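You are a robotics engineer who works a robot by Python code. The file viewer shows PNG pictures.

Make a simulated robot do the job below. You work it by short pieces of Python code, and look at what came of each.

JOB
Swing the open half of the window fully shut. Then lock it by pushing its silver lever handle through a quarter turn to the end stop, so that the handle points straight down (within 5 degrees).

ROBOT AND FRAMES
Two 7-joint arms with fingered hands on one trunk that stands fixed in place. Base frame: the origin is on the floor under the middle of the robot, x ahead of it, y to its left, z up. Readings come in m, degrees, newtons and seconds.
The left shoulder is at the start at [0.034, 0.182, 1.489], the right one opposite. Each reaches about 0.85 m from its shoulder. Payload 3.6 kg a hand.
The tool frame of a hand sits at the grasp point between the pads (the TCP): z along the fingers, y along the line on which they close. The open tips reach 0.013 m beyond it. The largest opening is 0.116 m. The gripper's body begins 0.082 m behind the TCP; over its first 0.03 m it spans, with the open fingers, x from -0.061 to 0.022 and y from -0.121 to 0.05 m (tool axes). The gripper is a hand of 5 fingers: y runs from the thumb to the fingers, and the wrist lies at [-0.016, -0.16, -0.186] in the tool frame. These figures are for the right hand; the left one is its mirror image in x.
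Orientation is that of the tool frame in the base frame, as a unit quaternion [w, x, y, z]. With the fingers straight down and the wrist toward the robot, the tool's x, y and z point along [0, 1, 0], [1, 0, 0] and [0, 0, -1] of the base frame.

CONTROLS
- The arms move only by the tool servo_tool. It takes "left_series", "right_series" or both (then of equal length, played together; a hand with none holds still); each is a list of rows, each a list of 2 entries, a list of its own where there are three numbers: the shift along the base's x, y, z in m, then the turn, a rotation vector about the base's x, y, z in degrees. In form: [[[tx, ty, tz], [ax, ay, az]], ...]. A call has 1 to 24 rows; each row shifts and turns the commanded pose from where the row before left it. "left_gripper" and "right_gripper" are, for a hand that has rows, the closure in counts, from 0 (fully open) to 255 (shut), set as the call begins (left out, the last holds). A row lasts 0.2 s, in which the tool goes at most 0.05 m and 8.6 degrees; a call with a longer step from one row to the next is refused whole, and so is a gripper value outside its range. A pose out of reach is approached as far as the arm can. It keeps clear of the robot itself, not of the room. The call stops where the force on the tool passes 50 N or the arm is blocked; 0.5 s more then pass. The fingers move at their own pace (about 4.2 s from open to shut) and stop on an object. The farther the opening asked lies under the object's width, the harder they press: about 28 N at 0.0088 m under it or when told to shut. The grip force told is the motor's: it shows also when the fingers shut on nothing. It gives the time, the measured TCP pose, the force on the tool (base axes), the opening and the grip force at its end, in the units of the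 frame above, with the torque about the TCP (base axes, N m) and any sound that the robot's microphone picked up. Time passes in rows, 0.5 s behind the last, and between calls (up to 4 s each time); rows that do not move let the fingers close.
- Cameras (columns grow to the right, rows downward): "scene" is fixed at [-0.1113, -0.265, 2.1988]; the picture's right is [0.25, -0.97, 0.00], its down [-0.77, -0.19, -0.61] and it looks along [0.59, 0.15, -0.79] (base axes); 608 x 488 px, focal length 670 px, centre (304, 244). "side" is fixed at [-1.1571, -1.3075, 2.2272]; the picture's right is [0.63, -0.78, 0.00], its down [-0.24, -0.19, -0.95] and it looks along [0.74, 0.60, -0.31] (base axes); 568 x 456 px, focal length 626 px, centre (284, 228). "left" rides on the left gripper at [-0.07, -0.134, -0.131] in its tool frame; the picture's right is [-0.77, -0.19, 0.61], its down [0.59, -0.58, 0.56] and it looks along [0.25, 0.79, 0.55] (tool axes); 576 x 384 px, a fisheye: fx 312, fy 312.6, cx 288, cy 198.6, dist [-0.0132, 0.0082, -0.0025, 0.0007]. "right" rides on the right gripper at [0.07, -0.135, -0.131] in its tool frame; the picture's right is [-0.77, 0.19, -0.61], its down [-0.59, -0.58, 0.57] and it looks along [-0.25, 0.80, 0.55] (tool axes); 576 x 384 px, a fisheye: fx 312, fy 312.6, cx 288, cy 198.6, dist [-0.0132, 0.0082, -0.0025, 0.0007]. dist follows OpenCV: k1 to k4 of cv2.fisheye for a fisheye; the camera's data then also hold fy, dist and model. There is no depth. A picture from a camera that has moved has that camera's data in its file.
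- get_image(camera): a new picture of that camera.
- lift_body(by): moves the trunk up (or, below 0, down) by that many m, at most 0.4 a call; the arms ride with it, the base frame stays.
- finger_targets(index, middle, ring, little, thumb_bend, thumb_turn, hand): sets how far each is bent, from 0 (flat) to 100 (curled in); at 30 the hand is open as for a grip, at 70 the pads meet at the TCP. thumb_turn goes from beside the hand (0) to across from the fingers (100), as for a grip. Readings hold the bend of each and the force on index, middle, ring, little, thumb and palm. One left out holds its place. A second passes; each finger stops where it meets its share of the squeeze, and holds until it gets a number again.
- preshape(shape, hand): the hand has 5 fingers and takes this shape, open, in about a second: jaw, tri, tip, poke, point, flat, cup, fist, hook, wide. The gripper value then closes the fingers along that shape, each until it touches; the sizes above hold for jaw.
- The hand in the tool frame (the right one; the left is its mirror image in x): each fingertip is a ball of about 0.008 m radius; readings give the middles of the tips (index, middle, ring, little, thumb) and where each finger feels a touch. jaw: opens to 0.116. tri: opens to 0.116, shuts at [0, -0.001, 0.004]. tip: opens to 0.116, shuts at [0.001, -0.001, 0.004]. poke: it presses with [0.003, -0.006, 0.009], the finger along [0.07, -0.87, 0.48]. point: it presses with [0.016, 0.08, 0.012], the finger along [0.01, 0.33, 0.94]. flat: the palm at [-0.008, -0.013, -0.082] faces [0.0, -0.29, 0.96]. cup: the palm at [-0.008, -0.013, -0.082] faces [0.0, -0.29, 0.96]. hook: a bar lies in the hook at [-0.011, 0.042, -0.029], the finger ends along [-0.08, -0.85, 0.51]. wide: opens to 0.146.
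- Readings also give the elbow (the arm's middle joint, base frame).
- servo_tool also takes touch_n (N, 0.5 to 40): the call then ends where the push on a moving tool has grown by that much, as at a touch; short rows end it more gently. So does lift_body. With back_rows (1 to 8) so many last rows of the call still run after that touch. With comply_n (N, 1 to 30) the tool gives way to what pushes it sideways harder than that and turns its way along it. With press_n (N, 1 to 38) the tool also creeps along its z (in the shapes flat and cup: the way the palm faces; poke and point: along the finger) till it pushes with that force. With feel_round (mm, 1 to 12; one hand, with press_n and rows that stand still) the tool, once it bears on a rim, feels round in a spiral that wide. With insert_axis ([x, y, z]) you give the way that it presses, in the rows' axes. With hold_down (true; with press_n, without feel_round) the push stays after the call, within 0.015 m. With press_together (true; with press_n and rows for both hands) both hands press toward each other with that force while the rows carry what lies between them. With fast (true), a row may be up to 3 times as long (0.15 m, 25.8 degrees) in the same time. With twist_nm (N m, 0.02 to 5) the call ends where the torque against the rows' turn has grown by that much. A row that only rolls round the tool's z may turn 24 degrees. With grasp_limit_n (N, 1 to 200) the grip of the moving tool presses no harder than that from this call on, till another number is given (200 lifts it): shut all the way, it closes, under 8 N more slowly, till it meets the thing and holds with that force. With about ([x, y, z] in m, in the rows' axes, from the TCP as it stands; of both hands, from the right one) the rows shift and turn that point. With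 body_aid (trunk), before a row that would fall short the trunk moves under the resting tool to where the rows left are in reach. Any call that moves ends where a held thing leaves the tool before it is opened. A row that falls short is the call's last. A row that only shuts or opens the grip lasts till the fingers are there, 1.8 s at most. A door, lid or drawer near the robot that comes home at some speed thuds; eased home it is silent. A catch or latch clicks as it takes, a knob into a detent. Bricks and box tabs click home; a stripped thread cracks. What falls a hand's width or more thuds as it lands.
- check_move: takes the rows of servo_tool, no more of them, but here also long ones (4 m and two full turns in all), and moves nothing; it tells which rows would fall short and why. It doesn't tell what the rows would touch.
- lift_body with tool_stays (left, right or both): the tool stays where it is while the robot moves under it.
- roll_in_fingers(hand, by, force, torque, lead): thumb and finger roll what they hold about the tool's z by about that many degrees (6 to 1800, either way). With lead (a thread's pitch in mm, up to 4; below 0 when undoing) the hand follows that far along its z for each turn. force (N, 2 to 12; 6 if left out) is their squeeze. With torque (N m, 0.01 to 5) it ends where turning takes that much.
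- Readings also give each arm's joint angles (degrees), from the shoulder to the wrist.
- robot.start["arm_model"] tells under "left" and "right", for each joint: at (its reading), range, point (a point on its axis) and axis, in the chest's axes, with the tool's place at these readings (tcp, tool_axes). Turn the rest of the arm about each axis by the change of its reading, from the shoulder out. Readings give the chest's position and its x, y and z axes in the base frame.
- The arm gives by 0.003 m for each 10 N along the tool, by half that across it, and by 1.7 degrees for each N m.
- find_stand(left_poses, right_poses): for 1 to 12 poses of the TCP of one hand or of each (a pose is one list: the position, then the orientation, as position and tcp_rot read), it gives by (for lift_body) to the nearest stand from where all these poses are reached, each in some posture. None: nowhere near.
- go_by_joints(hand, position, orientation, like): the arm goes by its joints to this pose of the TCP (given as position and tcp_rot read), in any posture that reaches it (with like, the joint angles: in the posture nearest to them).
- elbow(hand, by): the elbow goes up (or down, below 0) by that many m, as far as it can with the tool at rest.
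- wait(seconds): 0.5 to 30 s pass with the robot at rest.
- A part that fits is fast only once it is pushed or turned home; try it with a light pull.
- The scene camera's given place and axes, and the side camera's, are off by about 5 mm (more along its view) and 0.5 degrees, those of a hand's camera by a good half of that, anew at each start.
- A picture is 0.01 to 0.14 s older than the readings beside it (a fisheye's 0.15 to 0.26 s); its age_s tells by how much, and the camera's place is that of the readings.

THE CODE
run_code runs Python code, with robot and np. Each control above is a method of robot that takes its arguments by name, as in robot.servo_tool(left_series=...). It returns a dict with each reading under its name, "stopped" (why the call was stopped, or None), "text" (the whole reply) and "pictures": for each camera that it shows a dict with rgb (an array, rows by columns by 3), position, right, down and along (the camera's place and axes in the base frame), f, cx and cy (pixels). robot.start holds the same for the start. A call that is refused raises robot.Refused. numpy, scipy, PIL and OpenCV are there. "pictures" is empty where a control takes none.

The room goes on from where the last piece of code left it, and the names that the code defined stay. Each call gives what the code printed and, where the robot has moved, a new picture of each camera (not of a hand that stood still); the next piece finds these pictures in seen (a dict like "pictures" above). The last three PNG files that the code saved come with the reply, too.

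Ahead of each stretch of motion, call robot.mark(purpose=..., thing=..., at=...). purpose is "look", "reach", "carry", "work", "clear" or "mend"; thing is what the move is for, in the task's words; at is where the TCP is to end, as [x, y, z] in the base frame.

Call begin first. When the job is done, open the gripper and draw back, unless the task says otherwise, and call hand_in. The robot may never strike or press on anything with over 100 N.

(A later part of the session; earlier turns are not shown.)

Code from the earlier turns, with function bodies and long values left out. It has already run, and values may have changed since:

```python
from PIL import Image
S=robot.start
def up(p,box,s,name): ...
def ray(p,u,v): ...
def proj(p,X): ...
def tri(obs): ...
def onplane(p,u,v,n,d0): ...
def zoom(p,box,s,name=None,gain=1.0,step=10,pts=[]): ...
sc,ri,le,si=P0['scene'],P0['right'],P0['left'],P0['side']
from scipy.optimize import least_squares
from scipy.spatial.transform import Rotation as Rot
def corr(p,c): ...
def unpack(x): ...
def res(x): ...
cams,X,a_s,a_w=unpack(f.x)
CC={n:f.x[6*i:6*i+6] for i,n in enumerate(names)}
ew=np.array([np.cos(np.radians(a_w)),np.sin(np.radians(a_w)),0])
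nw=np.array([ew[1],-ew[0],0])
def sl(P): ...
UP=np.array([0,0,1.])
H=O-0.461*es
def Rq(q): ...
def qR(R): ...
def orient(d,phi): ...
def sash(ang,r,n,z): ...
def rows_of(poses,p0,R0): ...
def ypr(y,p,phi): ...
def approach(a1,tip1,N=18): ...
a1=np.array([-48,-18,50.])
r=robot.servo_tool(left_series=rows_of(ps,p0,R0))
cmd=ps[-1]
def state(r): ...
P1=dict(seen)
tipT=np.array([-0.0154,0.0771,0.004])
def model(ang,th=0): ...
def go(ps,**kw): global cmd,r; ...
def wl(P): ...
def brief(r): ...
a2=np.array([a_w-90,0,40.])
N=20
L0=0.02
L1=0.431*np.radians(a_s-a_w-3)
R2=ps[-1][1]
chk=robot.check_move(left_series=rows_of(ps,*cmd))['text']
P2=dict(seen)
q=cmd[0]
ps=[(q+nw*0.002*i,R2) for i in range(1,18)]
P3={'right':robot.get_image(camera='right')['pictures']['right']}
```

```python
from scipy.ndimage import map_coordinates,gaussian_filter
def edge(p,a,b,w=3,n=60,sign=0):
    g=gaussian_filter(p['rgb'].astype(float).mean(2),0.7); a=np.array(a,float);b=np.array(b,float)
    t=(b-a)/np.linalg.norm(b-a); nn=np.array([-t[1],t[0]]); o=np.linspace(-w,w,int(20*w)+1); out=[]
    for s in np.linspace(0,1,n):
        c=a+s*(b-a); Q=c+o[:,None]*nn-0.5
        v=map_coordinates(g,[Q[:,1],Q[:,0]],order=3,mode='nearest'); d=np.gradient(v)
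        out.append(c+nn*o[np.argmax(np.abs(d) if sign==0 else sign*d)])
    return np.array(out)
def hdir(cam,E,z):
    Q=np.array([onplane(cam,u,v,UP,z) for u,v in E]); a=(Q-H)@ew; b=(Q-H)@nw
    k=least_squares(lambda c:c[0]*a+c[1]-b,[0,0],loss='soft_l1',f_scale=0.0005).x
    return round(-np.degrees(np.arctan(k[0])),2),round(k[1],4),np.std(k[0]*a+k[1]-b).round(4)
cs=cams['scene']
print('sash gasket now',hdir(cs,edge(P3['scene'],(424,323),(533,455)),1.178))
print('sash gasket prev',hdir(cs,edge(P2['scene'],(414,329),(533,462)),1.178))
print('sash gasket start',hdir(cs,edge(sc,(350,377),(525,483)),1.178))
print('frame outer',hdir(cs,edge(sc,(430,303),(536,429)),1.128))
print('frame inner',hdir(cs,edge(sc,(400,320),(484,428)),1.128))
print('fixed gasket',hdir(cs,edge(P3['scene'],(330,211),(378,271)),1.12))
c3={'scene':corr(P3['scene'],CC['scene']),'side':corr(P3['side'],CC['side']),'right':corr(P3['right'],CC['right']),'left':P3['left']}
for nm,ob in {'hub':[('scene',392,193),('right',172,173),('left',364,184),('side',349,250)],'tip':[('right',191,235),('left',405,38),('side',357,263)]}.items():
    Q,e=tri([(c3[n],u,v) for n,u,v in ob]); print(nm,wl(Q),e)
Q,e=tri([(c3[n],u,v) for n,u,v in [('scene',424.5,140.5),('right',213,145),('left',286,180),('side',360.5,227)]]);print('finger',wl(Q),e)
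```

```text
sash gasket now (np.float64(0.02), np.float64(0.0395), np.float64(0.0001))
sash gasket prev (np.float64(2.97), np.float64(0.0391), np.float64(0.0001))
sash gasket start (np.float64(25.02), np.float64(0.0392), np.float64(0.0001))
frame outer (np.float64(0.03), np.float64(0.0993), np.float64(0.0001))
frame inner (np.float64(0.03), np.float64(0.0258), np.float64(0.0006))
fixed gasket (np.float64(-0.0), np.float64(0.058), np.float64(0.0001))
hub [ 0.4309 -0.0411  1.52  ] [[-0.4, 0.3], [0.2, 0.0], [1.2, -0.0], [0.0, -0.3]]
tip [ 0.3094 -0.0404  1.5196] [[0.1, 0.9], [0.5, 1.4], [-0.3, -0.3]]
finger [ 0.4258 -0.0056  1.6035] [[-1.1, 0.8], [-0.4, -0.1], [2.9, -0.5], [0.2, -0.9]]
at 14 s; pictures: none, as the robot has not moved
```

```python
HUB=np.array([0.431,1.520]); RAD=0.092
def W(a,n,z): return H+a*ew+n*nw+z*UP
pc,Rc=cmd
w0=wl(pc+R2.apply(tipT)); print(w0)
cmd=(pc,R2)
w1=np.array([HUB[0]-RAD,-0.023,1.551])
c1=w0+[0,-0.025,0]; c2=w1+[0.005,-0.002,0.04]
N=9; ps=[]
for i in range(1,N+1):
    u=i/N; s=0.4*u+0.6*(3*u*u-2*u**3)
    w=(1-s)**3*w0+3*(1-s)**2*s*c1+3*(1-s)*s*s*c2+s**3*w1
    R=orient(nw,40-15*s); ps.append((W(*w)-R.apply(tipT),R))
def lever_pose(th,n=None,off=0.016):
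    c,s=np.cos(np.radians(th)),np.sin(np.radians(th))
    if n is None: n=-0.023+0.006*np.clip(th/60,0,1)
    t=W(HUB[0]-RAD*c-off*s,n,HUB[1]-RAD*s+off*c)
    R=orient(nw,25+np.clip(th,0,100)*0.6)
    return t-R.apply(tipT),R
chk=robot.check_move(left_series=rows_of(ps+[lever_pose(t) for t in range(0,101,10)],*cmd))['text']; print(chk)
if chk.startswith('every'):
    robot.mark(purpose="reach",thing="silver lever handle",at=ps[-1][0].tolist())
    go(ps)
    def look():
        Q={k:robot.get_image(camera=k)['pictures'][k] for k in('scene','right')}
        print('sash angle',hdir(cs,edge(Q['scene'],(424,323),(533,455)),1.178))
        zoom(Q['right'],(90,100,270,300),5,'a.png',1.5,20)
        return Q
    P4=look()
```

```text
[ 0.4295 -0.0056  1.6007]
every row is in reach
left fingertips at the last pose, as now bent (base frame): [[0.531, -0.242, 1.427], [0.526, -0.122, 1.444], [0.523, -0.114, 1.46], [0.519, -0.11, 1.471], [0.515, -0.183, 1.421]]
time_s: 16.1
left_position: [0.4727, -0.2505, 1.4924]
left_tcp_rot: [0.454, 0.783, 0.191, 0.38]
left_wrist_force: [0.6, 0.1, -0.1]
left_moment: [0.02, 0.02, -0.02]
left_grasp_force: 0.0
left_bend: [23.0, 100.0, 100.0, 100.0, 100.0, 88.0]
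left_finger forces: [0.1, 0.0, 0.1, 0.0, 0.1, 0.0]
left_fingertips: [[-0.0165, 0.077, 0.0041], [0.0098, -0.0265, -0.0535], [0.0263, -0.0325, -0.0604], [0.0365, -0.0322, -0.0659], [-0.0177, 0.03, -0.037]]
left_joint angles: [40.2, -2.0, -33.6, 108.6, 14.2, -20.4, -14.0]
left_elbow: [0.2376, 0.1359, 1.2264]
left joints allow a turn about the tool's z of: [140.0, -10.0]
stopped None | tip(wall) [ 0.3388 -0.0215  1.5501] F(ew,nw,z) [ 0.5  0.4 -0.1]
sash angle (np.float64(0.03), np.float64(0.0395), np.float64(0.0001))
at 16 s; pictures: scene, left, side, a.png
```

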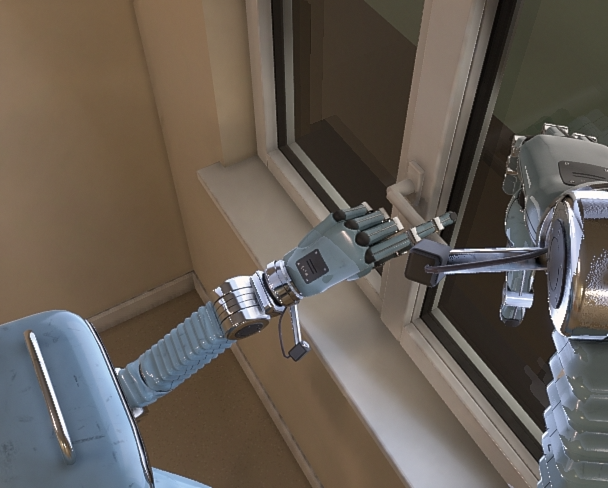

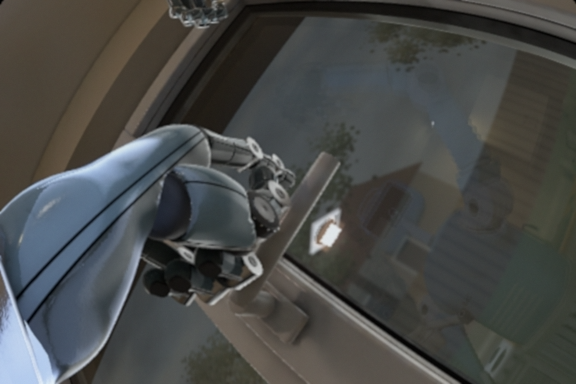

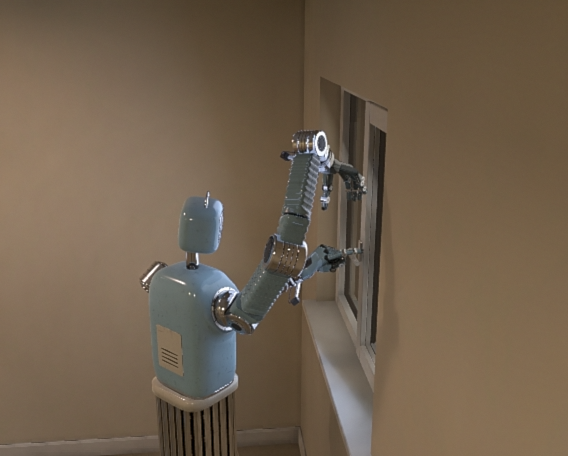

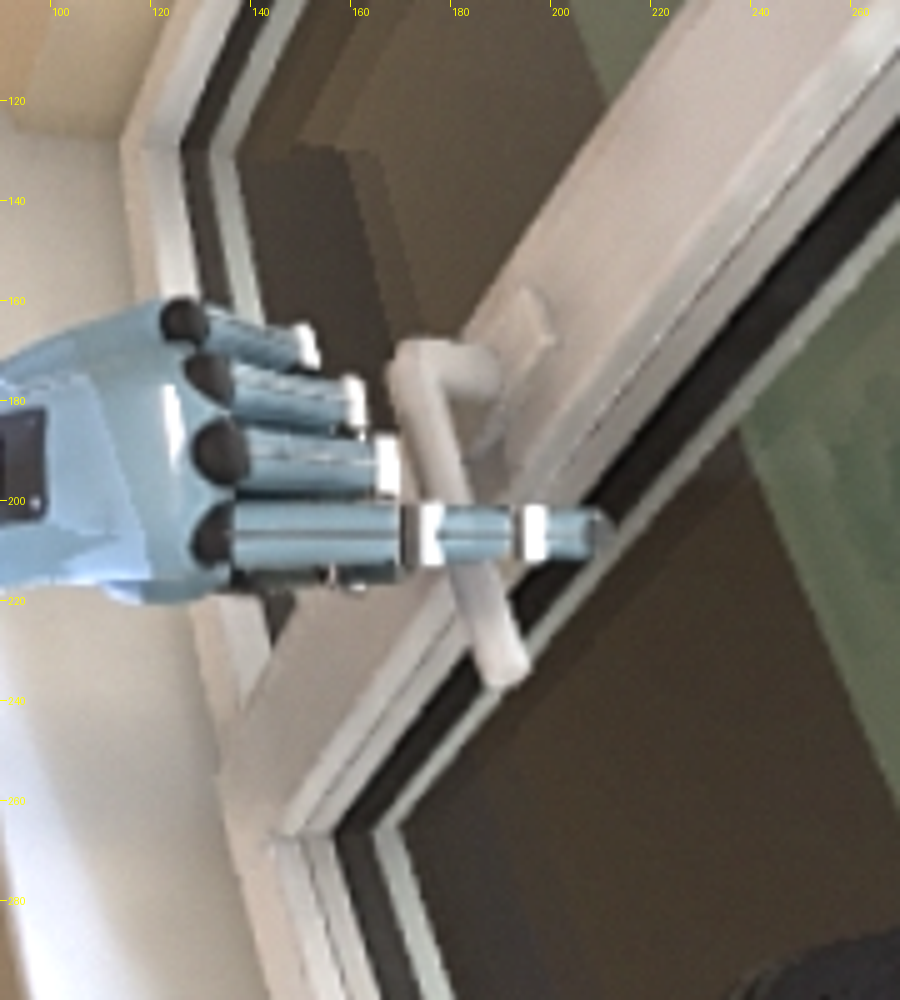

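```python
robot.mark(purpose="work",thing="silver lever handle",at=lever_pose(90)[0].tolist())
ps=[lever_pose(0,off=o) for o in(0.027,0.022,0.017)]+[lever_pose(t) for t in np.linspace(3,45,15)]
go(ps,touch_n=22)
P5=look()
```

```text
time_s: 18.8
left_position: [0.4742, -0.244, 1.4778]
left_tcp_rot: [0.445, 0.77, 0.147, 0.433]
left_wrist_force: [-0.2, -2.5, 17.5]
left_moment: [-0.67, 0.55, 0.09]
left_grasp_force: 0.1
left_bend: [23.0, 100.0, 100.0, 100.0, 100.0, 88.0]
left_finger forces: [17.6, 0.1, 0.0, 0.0, 0.0, 0.0]
left_fingertips: [[-0.016, 0.0781, 0.0045], [0.0098, -0.0265, -0.0535], [0.0263, -0.0325, -0.0604], [0.0365, -0.0322, -0.0659], [-0.0177, 0.03, -0.037]]
left_touch: [[-0.0196, 0.0693, -0.0097], -, -, -, -]
left_joint angles: [42.1, 5.0, -37.4, 106.8, 15.3, -12.8, -15.7]
left_elbow: [0.255, 0.1723, 1.2376]
left joints allow a turn about the tool's z of: [130.0, -10.0]
stopped in row 11 (left hand): the force on the tool changed by as much as was asked; the commanded pose now lies on the row's line, as far along as the tool got
stopped stopped in row 11 (left hand): the force on the tool changed by as much as was asked; the commanded pose now lies on the row's line, as far along as the tool got | tip(wall) [ 0.3368 -0.0276  1.5317] F(ew,nw,z) [-1.9  1.6 17.5]
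sash angle (np.float64(0.64), np.float64(0.0394), np.float64(0.0001))
at 19 s; pictures: scene, left, side, a.png
```

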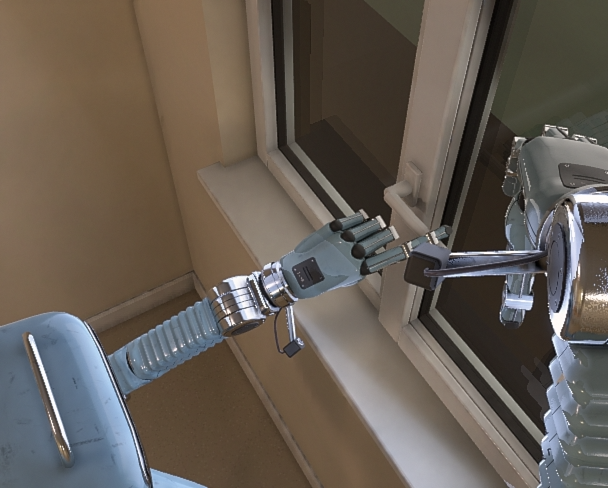

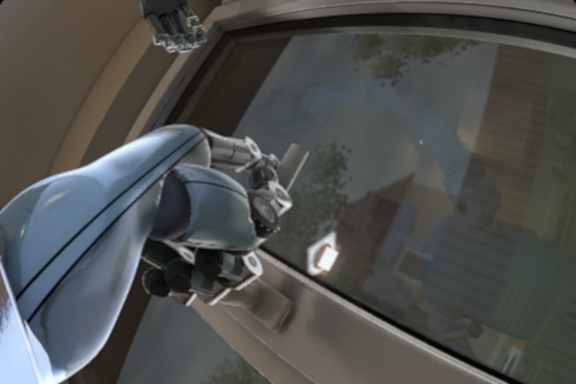

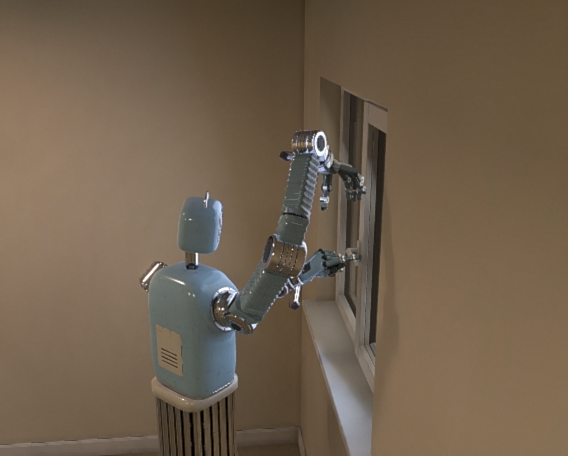

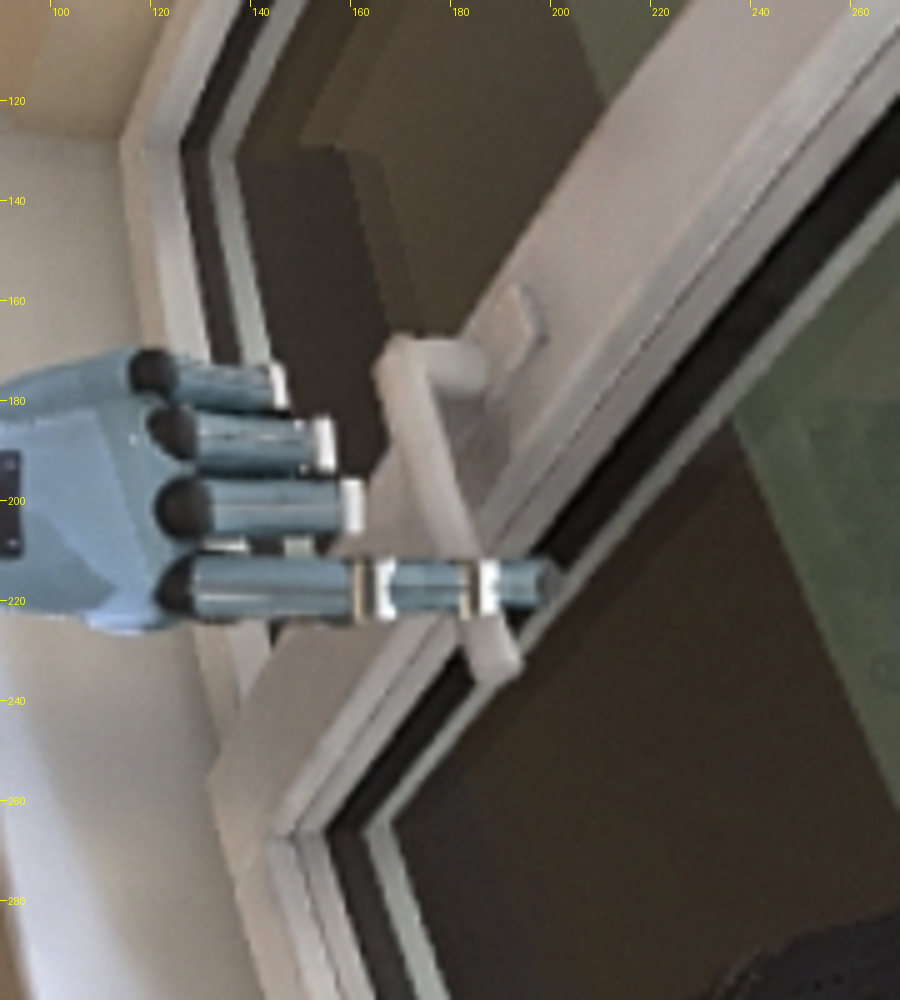

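```python
print(r['text'])
p,R,T=state(r)
def ang(R): return least_squares(lambda a:(ypr(*a)*R.inv()).as_rotvec(),[-45,0,30]).x.round(2)
print(ang(R),wl(p))
for t in (0,6,12,15,18,21,24):
    q,Q=lever_pose(t); print(t,wl(q),ang(Q),wl(q+Q.apply(tipT)))
print('touch',wl(p+R.apply([-0.0196,0.0693,-0.0097])),'thumb',wl(T[4]))
P5.update({k:seen[k] for k in('left','side')})
def pair(ims,name):
    w=sum(i.width for i in ims); o=Image.new('RGB',(w,ims[0].height)); x=0
    for i in ims: o.paste(i,(x,0)); x+=i.width
    o.save(name)
def lev(th,dn=0):
    c,s=np.cos(np.radians(th)),np.sin(np.radians(th))
    return [W(HUB[0]-q*c,-0.042+dn,HUB[1]-q*s) for q in(0,0.06,0.1215)]
pair([zoom(corr(Q['right'],CC['right']),(140,140,220,260),7,None,1.5,20,lev(0,d)) for Q,d in((P4,0),(P5,-0.004))],'a.png')
zoom(P5['left'],(180,110,360,360),4,'b.png',1.8,20,lev(0,-0.004))
zoom(corr(P5['side'],CC['side']),(310,220,390,300),10,'c.png',1.8,20,lev(0,-0.004))
```

```text
time_s: 18.8
left_position: [0.4742, -0.244, 1.4778]
left_tcp_rot: [0.445, 0.77, 0.147, 0.433]
left_wrist_force: [-0.2, -2.5, 17.5]
left_moment: [-0.67, 0.55, 0.09]
left_finger_gap: 0.0
left_grasp_force: 0.1
left_shape: point
left_bend: [23.0, 100.0, 100.0, 100.0, 100.0, 88.0]
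left_finger forces: [17.6, 0.1, 0.0, 0.0, 0.0, 0.0]
left_fingertips: [[-0.016, 0.0781, 0.0045], [0.0098, -0.0265, -0.0535], [0.0263, -0.0325, -0.0604], [0.0365, -0.0322, -0.0659], [-0.0177, 0.03, -0.037]]
left_touch: [[-0.0196, 0.0693, -0.0097], -, -, -, -]
left_joint angles: [42.1, 5.0, -37.4, 106.8, 15.3, -12.8, -15.7]
left_elbow: [0.255, 0.1723, 1.2376]
right_position: [0.2565, -0.3453, 1.766]
right_tcp_rot: [0.0, 0.707, 0.707, 0.0]
right_wrist_force: [0.6, -0.2, 0.6]
right_moment: [-0.05, 0.04, 0.04]
right_finger_gap: 0.116
right_grasp_force: 0.1
right_shape: jaw
right_bend: [30.0, 30.0, 30.0, 30.0, 30.0, 98.0]
right_finger forces: [0.1, 0.0, 0.0, 0.1, 0.0, 0.0]
right_fingertips: [[0.0088, 0.0656, 0.0042], [-0.01, 0.0663, 0.0047], [-0.028, 0.0659, 0.0002], [-0.0439, 0.0658, -0.02], [0.0007, -0.068, 0.0037]]
right_joint angles: [28.8, 139.8, 24.3, 69.0, -49.8, 101.4, -170.3]
right_elbow: [-0.0331, -0.3885, 1.6947]
left joints allow a turn about the tool's z of: [130.0, -10.0]
trunk travel left (down, up): [-0.648, 0.114]
chest position: [-0.0001, 0.0008, 1.4558]
chest axes: [[1.0, -0.0006, -0.0026], [0.0006, 1.0, -0.0003], [0.0026, 0.0003, 1.0]]
stopped in row 11 (left hand): the force on the tool changed by as much as was asked; the commanded pose now lies on the row's line, as far along as the tool got
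[-45.98   2.74  32.49] [ 0.3892 -0.0547  1.4778]
0 [ 0.3829 -0.0525  1.4777] [-45.25  -0.    25.  ] [ 0.339 -0.023  1.536]
6 [ 0.3853 -0.0519  1.4708] [-45.25  -0.    28.6 ] [ 0.3378 -0.0224  1.5263]
12 [ 0.3885 -0.0513  1.4641] [-45.25   0.    32.2 ] [ 0.3377 -0.0218  1.5165]
15 [ 0.3905 -0.051   1.4609] [-45.25   0.    34.  ] [ 0.338  -0.0215  1.5116]
18 [ 0.3926 -0.0507  1.4577] [-45.25  -0.    35.8 ] [ 0.3386 -0.0212  1.5068]
21 [ 0.3949 -0.0504  1.4546] [-45.25   0.    37.6 ] [ 0.3394 -0.0209  1.502 ]
24 [ 0.3975 -0.0501  1.4516] [-45.25  -0.    39.4 ] [ 0.3404 -0.0206  1.4972]
touch [ 0.3358 -0.0437  1.5258] thumb [ 0.3526 -0.0811  1.5012]
at 19 s; pictures: a.png, b.png, c.png
```

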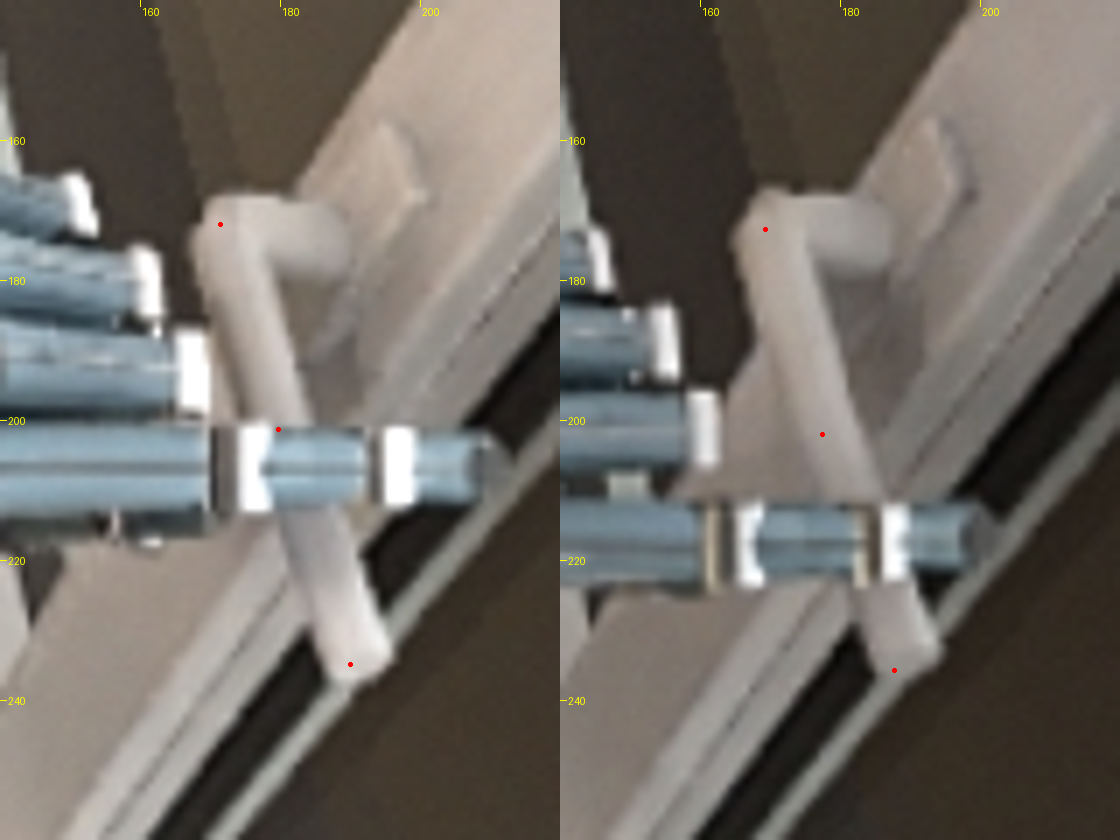

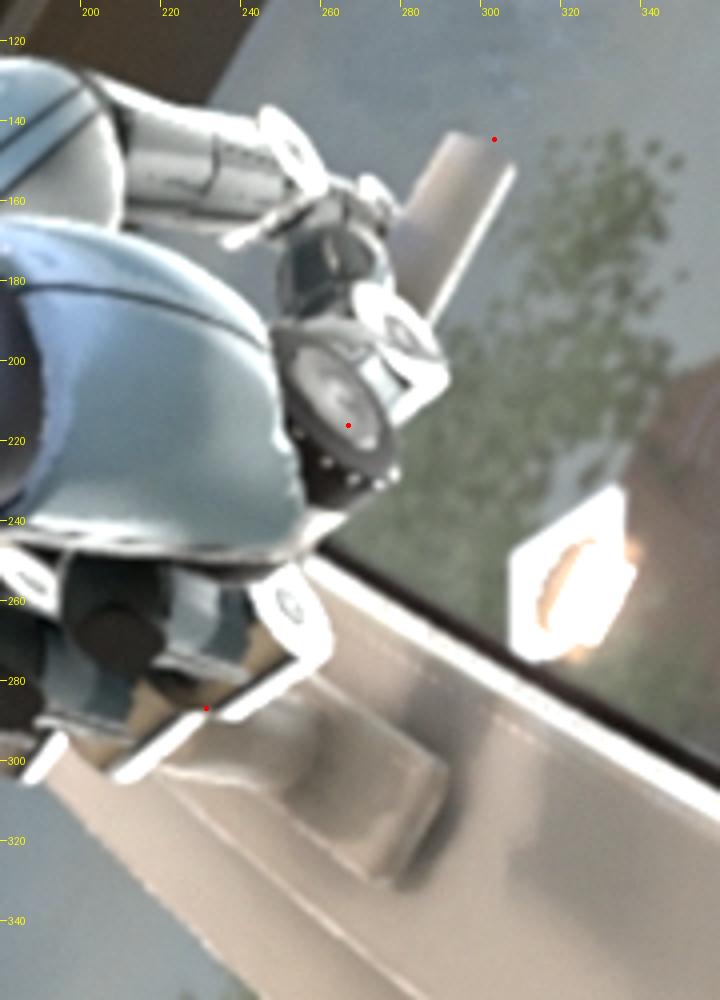

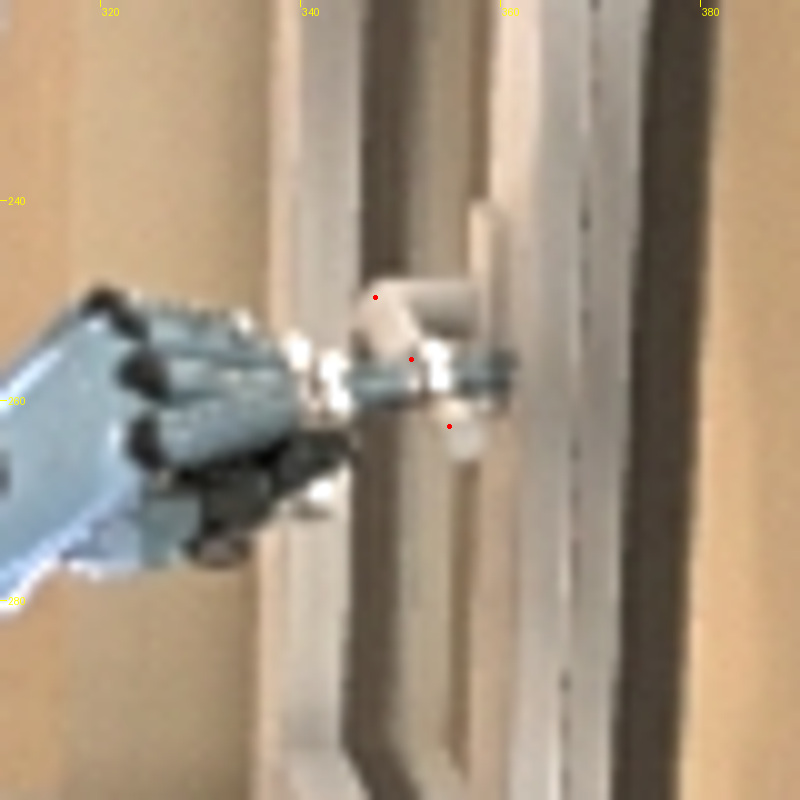

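```python
cmd=lever_pose(12.5)
q,Q=cmd
ps=[(q+nw*0.002*i,Q) for i in range(1,6)]
robot.mark(purpose="mend",thing="open half of the window",at=ps[-1][0].tolist())
go(ps)
P6=look()
p,R,T=state(r); print(ang(R),wl(p))
```

```text
time_s: 20.3
left_position: [0.4767, -0.2489, 1.4791]
left_tcp_rot: [0.45, 0.767, 0.144, 0.434]
left_wrist_force: [-5.2, 3.7, 13.4]
left_moment: [-0.74, 0.22, -0.33]
left_grasp_force: 0.0
left_bend: [24.0, 100.0, 100.0, 100.0, 100.0, 88.0]
left_finger forces: [15.3, 0.0, 0.0, 0.0, 0.0, 0.0]
left_fingertips: [[-0.016, 0.0758, 0.0048], [0.0098, -0.0265, -0.0535], [0.0263, -0.0325, -0.0604], [0.0365, -0.0322, -0.0659], [-0.0177, 0.03, -0.037]]
left_touch: [[-0.018, 0.0689, -0.0104], -, -, -, -]
left_joint angles: [43.3, 5.0, -37.7, 104.5, 15.9, -10.6, -15.6]
left_elbow: [0.2573, 0.1729, 1.2401]
left joints allow a turn about the tool's z of: [130.0, -10.0]
stopped None | tip(wall) [ 0.3361 -0.0237  1.5313] F(ew,nw,z) [-1.1 -6.3 13.4]
sash angle (np.float64(0.03), np.float64(0.0396), np.float64(0.0001))
[-46.4    3.37  32.53] [ 0.3875 -0.0495  1.4791]
at 20 s; pictures: scene, left, side, a.png
```

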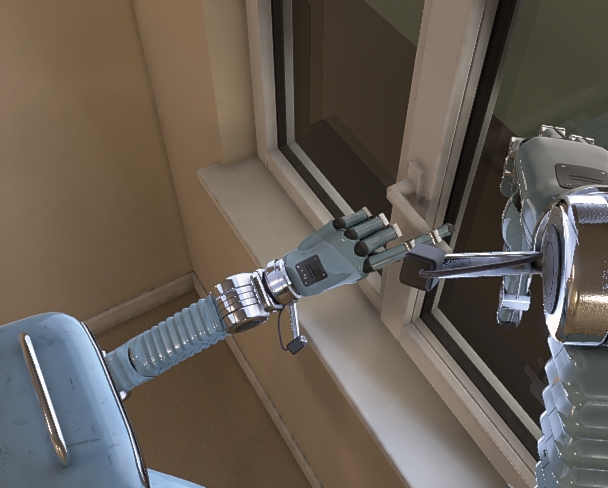

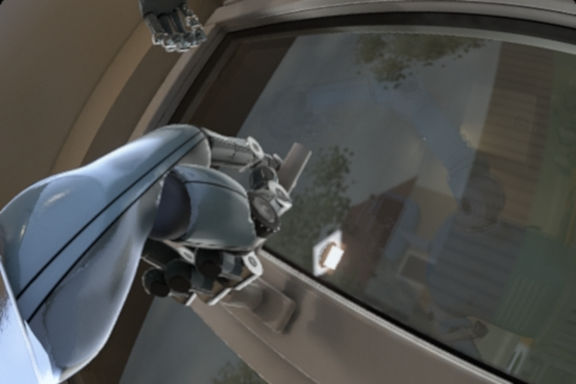

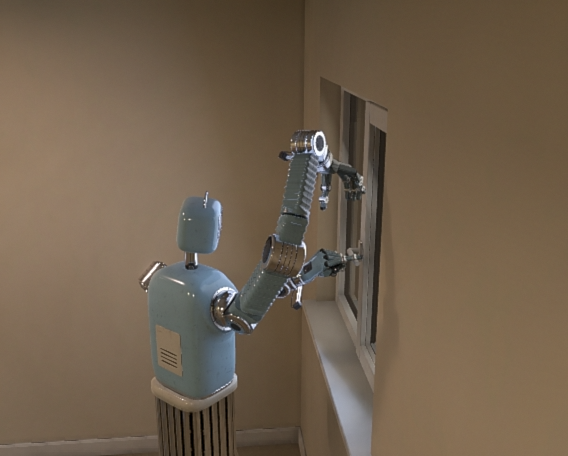

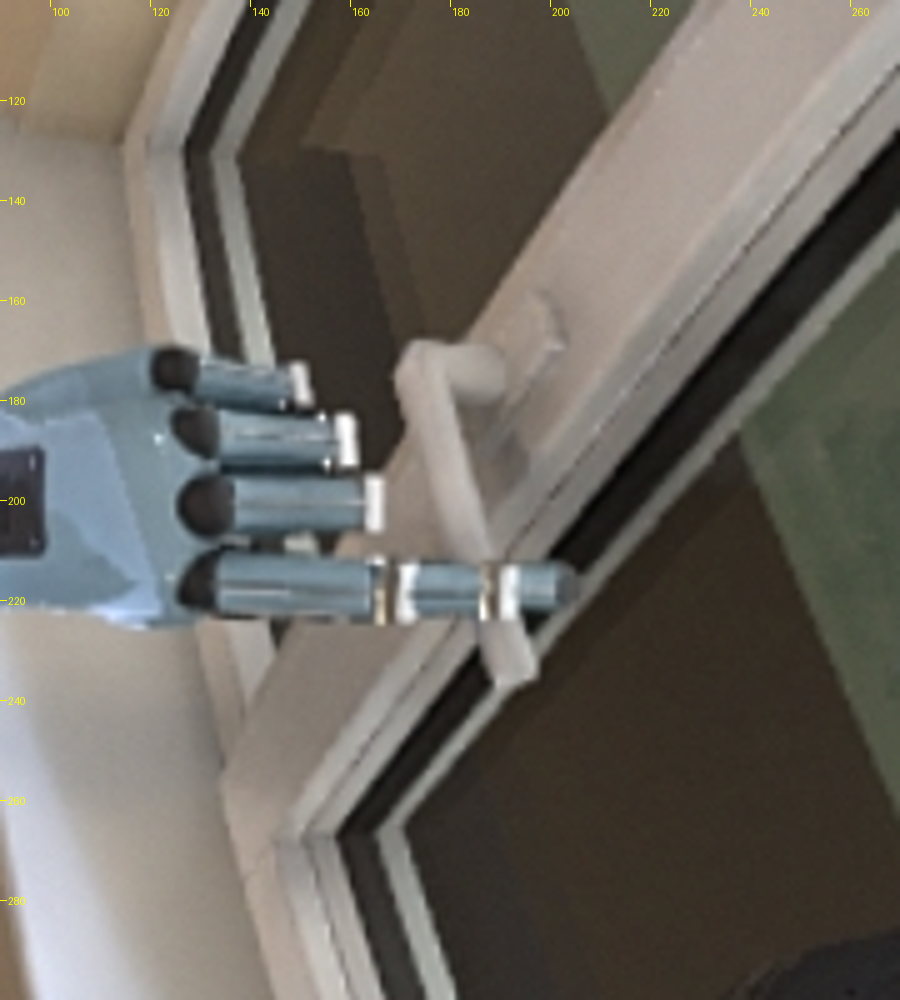

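```python
q,Q=cmd
ps=[(q+(-UP*0.002+nw*0.0005)*i,Q) for i in range(1,10)]
robot.mark(purpose="work",thing="silver lever handle",at=lever_pose(90)[0].tolist())
go(ps,touch_n=15)
P7=look()
def contact():
    p,R,T=state(r); print(ang(R),wl(p),'thumb',wl(T[4]))
    t=r.get('left_touch'); print(t)
    try:
        c=wl(p+R.apply(t[0])); d=HUB-c[[0,2]]; rr=np.linalg.norm(d)
        print('contact',c,'radius',rr.round(4),'lever angle ~',(np.degrees(np.arctan2(d[1],d[0])+np.arcsin(0.007/rr))).round(1))
    except Exception as e: print(e)
contact()
```

```text
time_s: 22.9
left_position: [0.4757, -0.2515, 1.48]
left_tcp_rot: [0.477, 0.756, 0.155, 0.422]
left_wrist_force: [-1.8, -0.5, 18.2]
left_moment: [-0.69, 0.36, -0.08]
left_grasp_force: 0.0
left_bend: [26.0, 100.0, 100.0, 100.0, 100.0, 88.0]
left_finger forces: [17.9, 0.0, 0.0, 0.0, 0.0, 0.0]
left_fingertips: [[-0.0176, 0.0719, 0.0076], [0.0098, -0.0265, -0.0535], [0.0263, -0.0325, -0.0604], [0.0365, -0.0322, -0.0659], [-0.0177, 0.03, -0.037]]
left_touch: [[-0.0206, 0.0629, -0.0072], -, -, -, -]
left_joint angles: [41.6, 2.9, -37.4, 103.1, 15.4, -6.9, -15.5]
left_elbow: [0.2485, 0.1629, 1.2307]
left joints allow a turn about the tool's z of: [140.0, -10.0]
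stopped in row 9 (left hand): the force on the tool changed by as much as was asked; the commanded pose now lies on the row's line, as far along as the tool got
stopped stopped in row 9 (left hand): the force on the tool changed by as much as was asked; the commanded pose now lies on the row's line, as far along as the tool got | tip(wall) [ 0.337  -0.0235  1.5311] F(ew,nw,z) [-1.6 -0.9 18.2]
sash angle (np.float64(0.02), np.float64(0.0395), np.float64(0.0001))
[-46.98   5.62  29.54] [ 0.385  -0.0483  1.48  ] thumb [ 0.3502 -0.0767  1.5039]
[[-0.0206, 0.0629, -0.0072], None, None, None, None]
contact [ 0.3365 -0.0399  1.5248] radius 0.0946 lever angle ~ 1.3
at 23 s; pictures: scene, left, side, a.png
```

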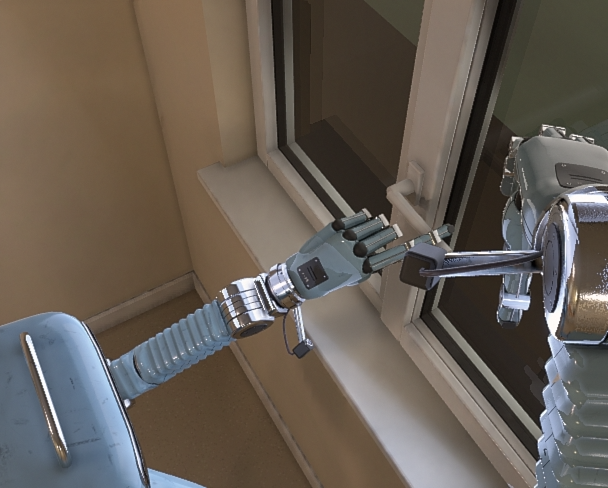

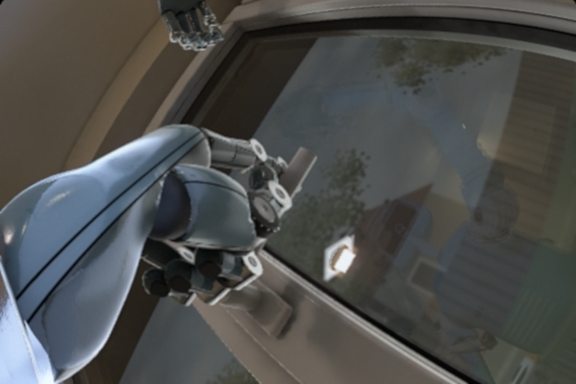

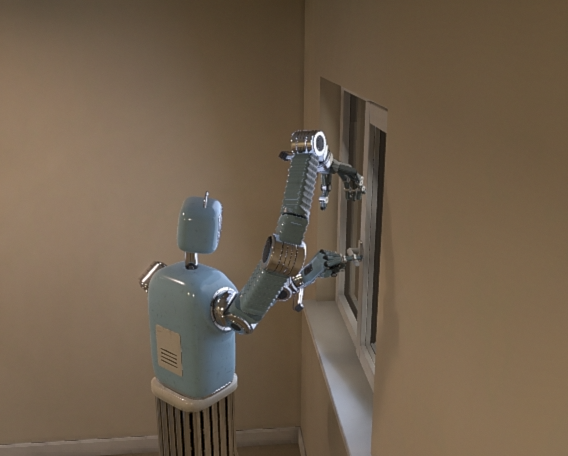

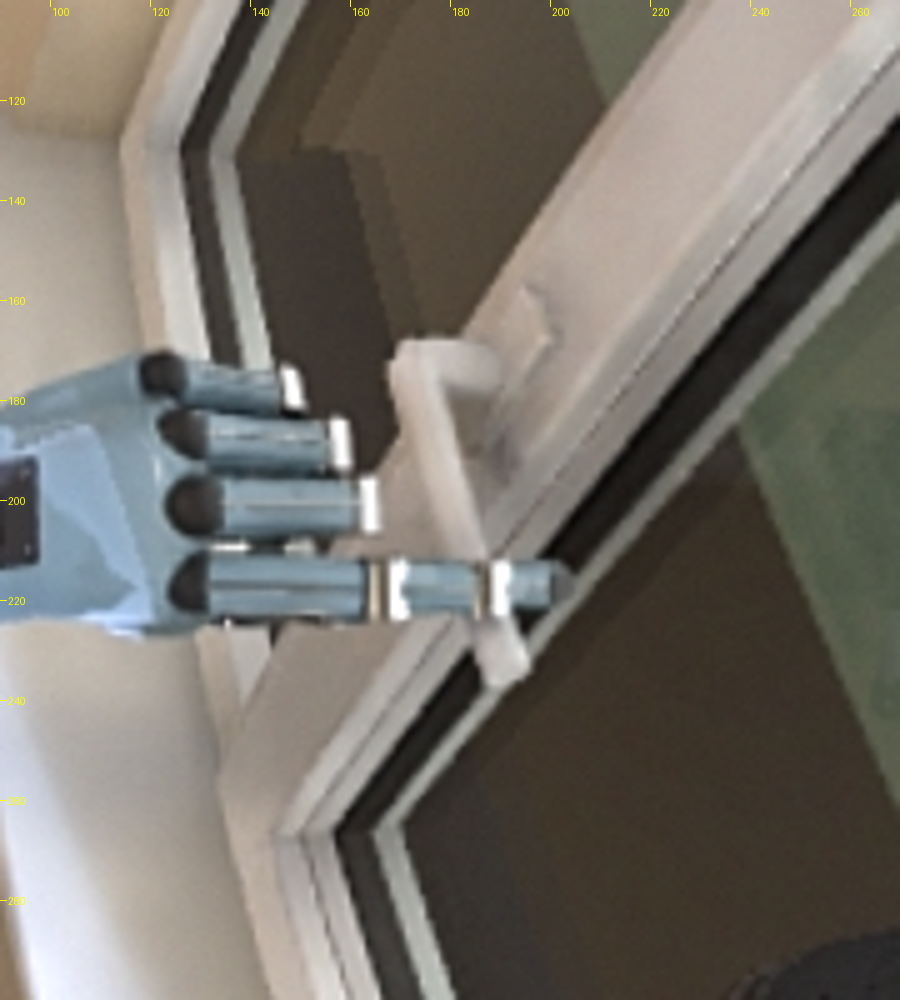

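```python
AM=S['arm_model']
def fk(hand,qd,chest=None):
    m=AM[hand]; R=np.eye(3); t=np.zeros(3); ax=[];pt=[]
    for i in range(7):
        a=R@np.array(m['axis'][i]); o=R@np.array(m['point'][i])+t; ax.append(a);pt.append(o)
        Ri=Rot.from_rotvec(a*np.radians(qd[i]-m['at'][i])).as_matrix()
        R=Ri@R; t=Ri@(t-o)+o
    c=np.array(r['chest position'])
    return R@np.array(m['tcp'])+t+c,Rot.from_matrix(R@np.array(m['tool_axes']).T),np.array(ax),np.array(pt)+c
pp,RR,ax,pt=fk('left',r['left_joint angles']); p,R,T=state(r)
print(pp,p,ang(RR),ang(R))
c=p+R.apply(r['left_touch'][0]); F=np.array(r['left_wrist_force'])
print('joint torques',[round(float(a@np.cross(c-o,F)),2) for a,o in zip(ax,pt)])
zoom(P3['left'],(310,140,450,260),8,'a.png',1.6,20)
zoom(P1['left'],(320,140,460,320),6,'b.png',1.6,20)
zoom(sc,(400,130,470,210),10,'c.png',2,20)
```

```text
[ 0.4749896  -0.25021904  1.48176262] [ 0.4757 -0.2515  1.48  ] [-46.93   5.63  29.67] [-46.98   5.62  29.54]
joint torques [7.86, -5.75, 4.66, 7.95, 0.47, 4.43, 0.64]
at 23 s; pictures: a.png, b.png, c.png
```

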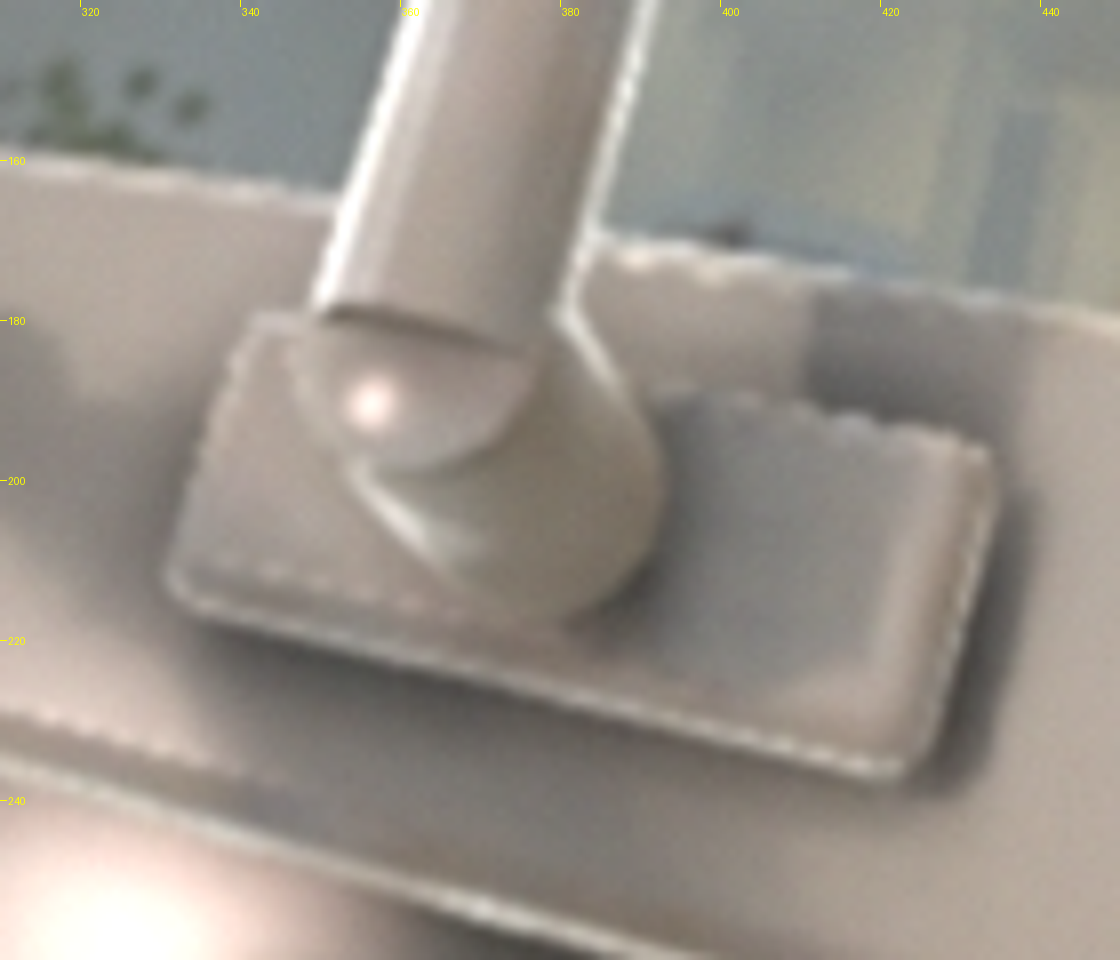

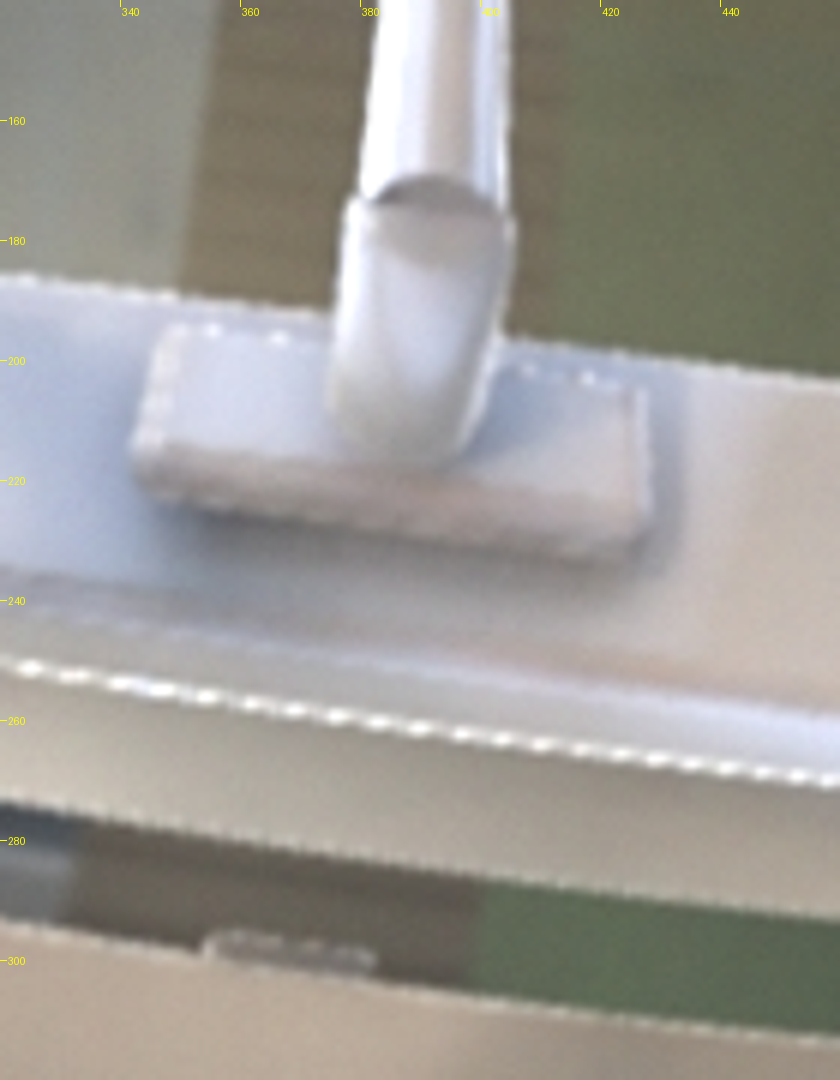

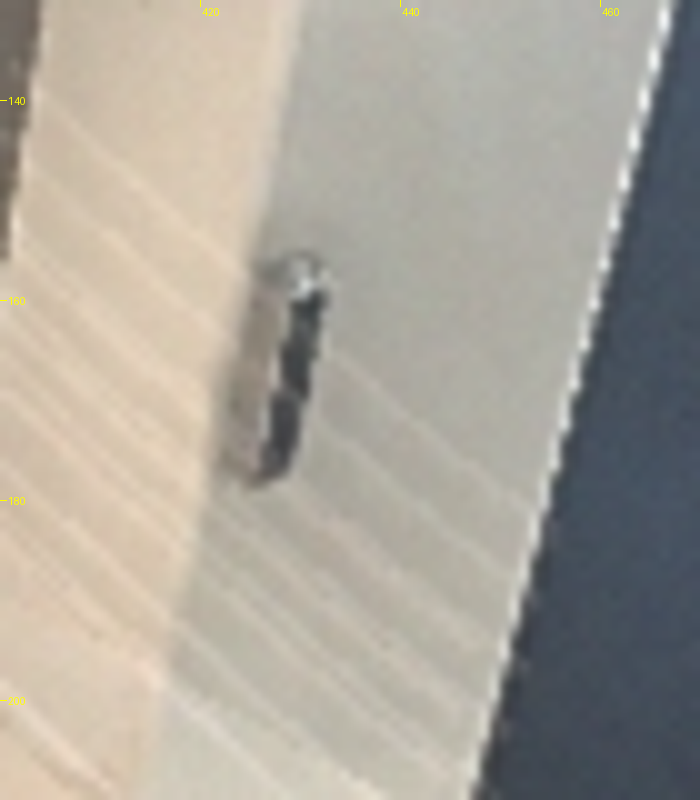

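```python
q,Q=cmd
ps=[(q+(-UP*0.002+nw*0.0008)*i,Q) for i in range(1,11)]
go(ps,touch_n=21)
P8=look(); contact()
```

```text
time_s: 25.4
left_position: [0.4777, -0.2533, 1.4687]
left_tcp_rot: [0.488, 0.75, 0.16, 0.417]
left_wrist_force: [-2.8, 2.1, 28.9]
left_moment: [-1.21, 0.72, -0.22]
left_grasp_force: 0.0
left_bend: [21.0, 100.0, 100.0, 100.0, 100.0, 88.0]
left_finger forces: [30.1, 0.0, 0.0, 0.0, 0.0, 0.0]
left_fingertips: [[-0.0155, 0.0811, 0.0019], [0.0098, -0.0265, -0.0535], [0.0263, -0.0325, -0.0604], [0.0365, -0.0322, -0.0659], [-0.0177, 0.03, -0.037]]
left_touch: [[-0.0169, 0.0711, -0.0133], -, -, -, -]
left_joint angles: [40.5, 2.3, -38.2, 100.2, 15.2, -2.5, -15.6]
left_elbow: [0.2433, 0.1605, 1.23]
left joints allow a turn about the tool's z of: [130.0, -10.0]
stopped None | tip(wall) [ 0.3351 -0.0255  1.5313] F(ew,nw,z) [-0.5 -3.5 28.9]
sash angle (np.float64(0.02), np.float64(0.0395), np.float64(0.0001))
[-47.11   6.65  28.27] [ 0.3851 -0.0456  1.4687] thumb [ 0.351  -0.0745  1.4929]
[[-0.0169, 0.0711, -0.0133], None, None, None, None]
contact [ 0.3364 -0.0425  1.5246] radius 0.0947 lever angle ~ 1.5
at 25 s; pictures: scene, left, side, a.png
```

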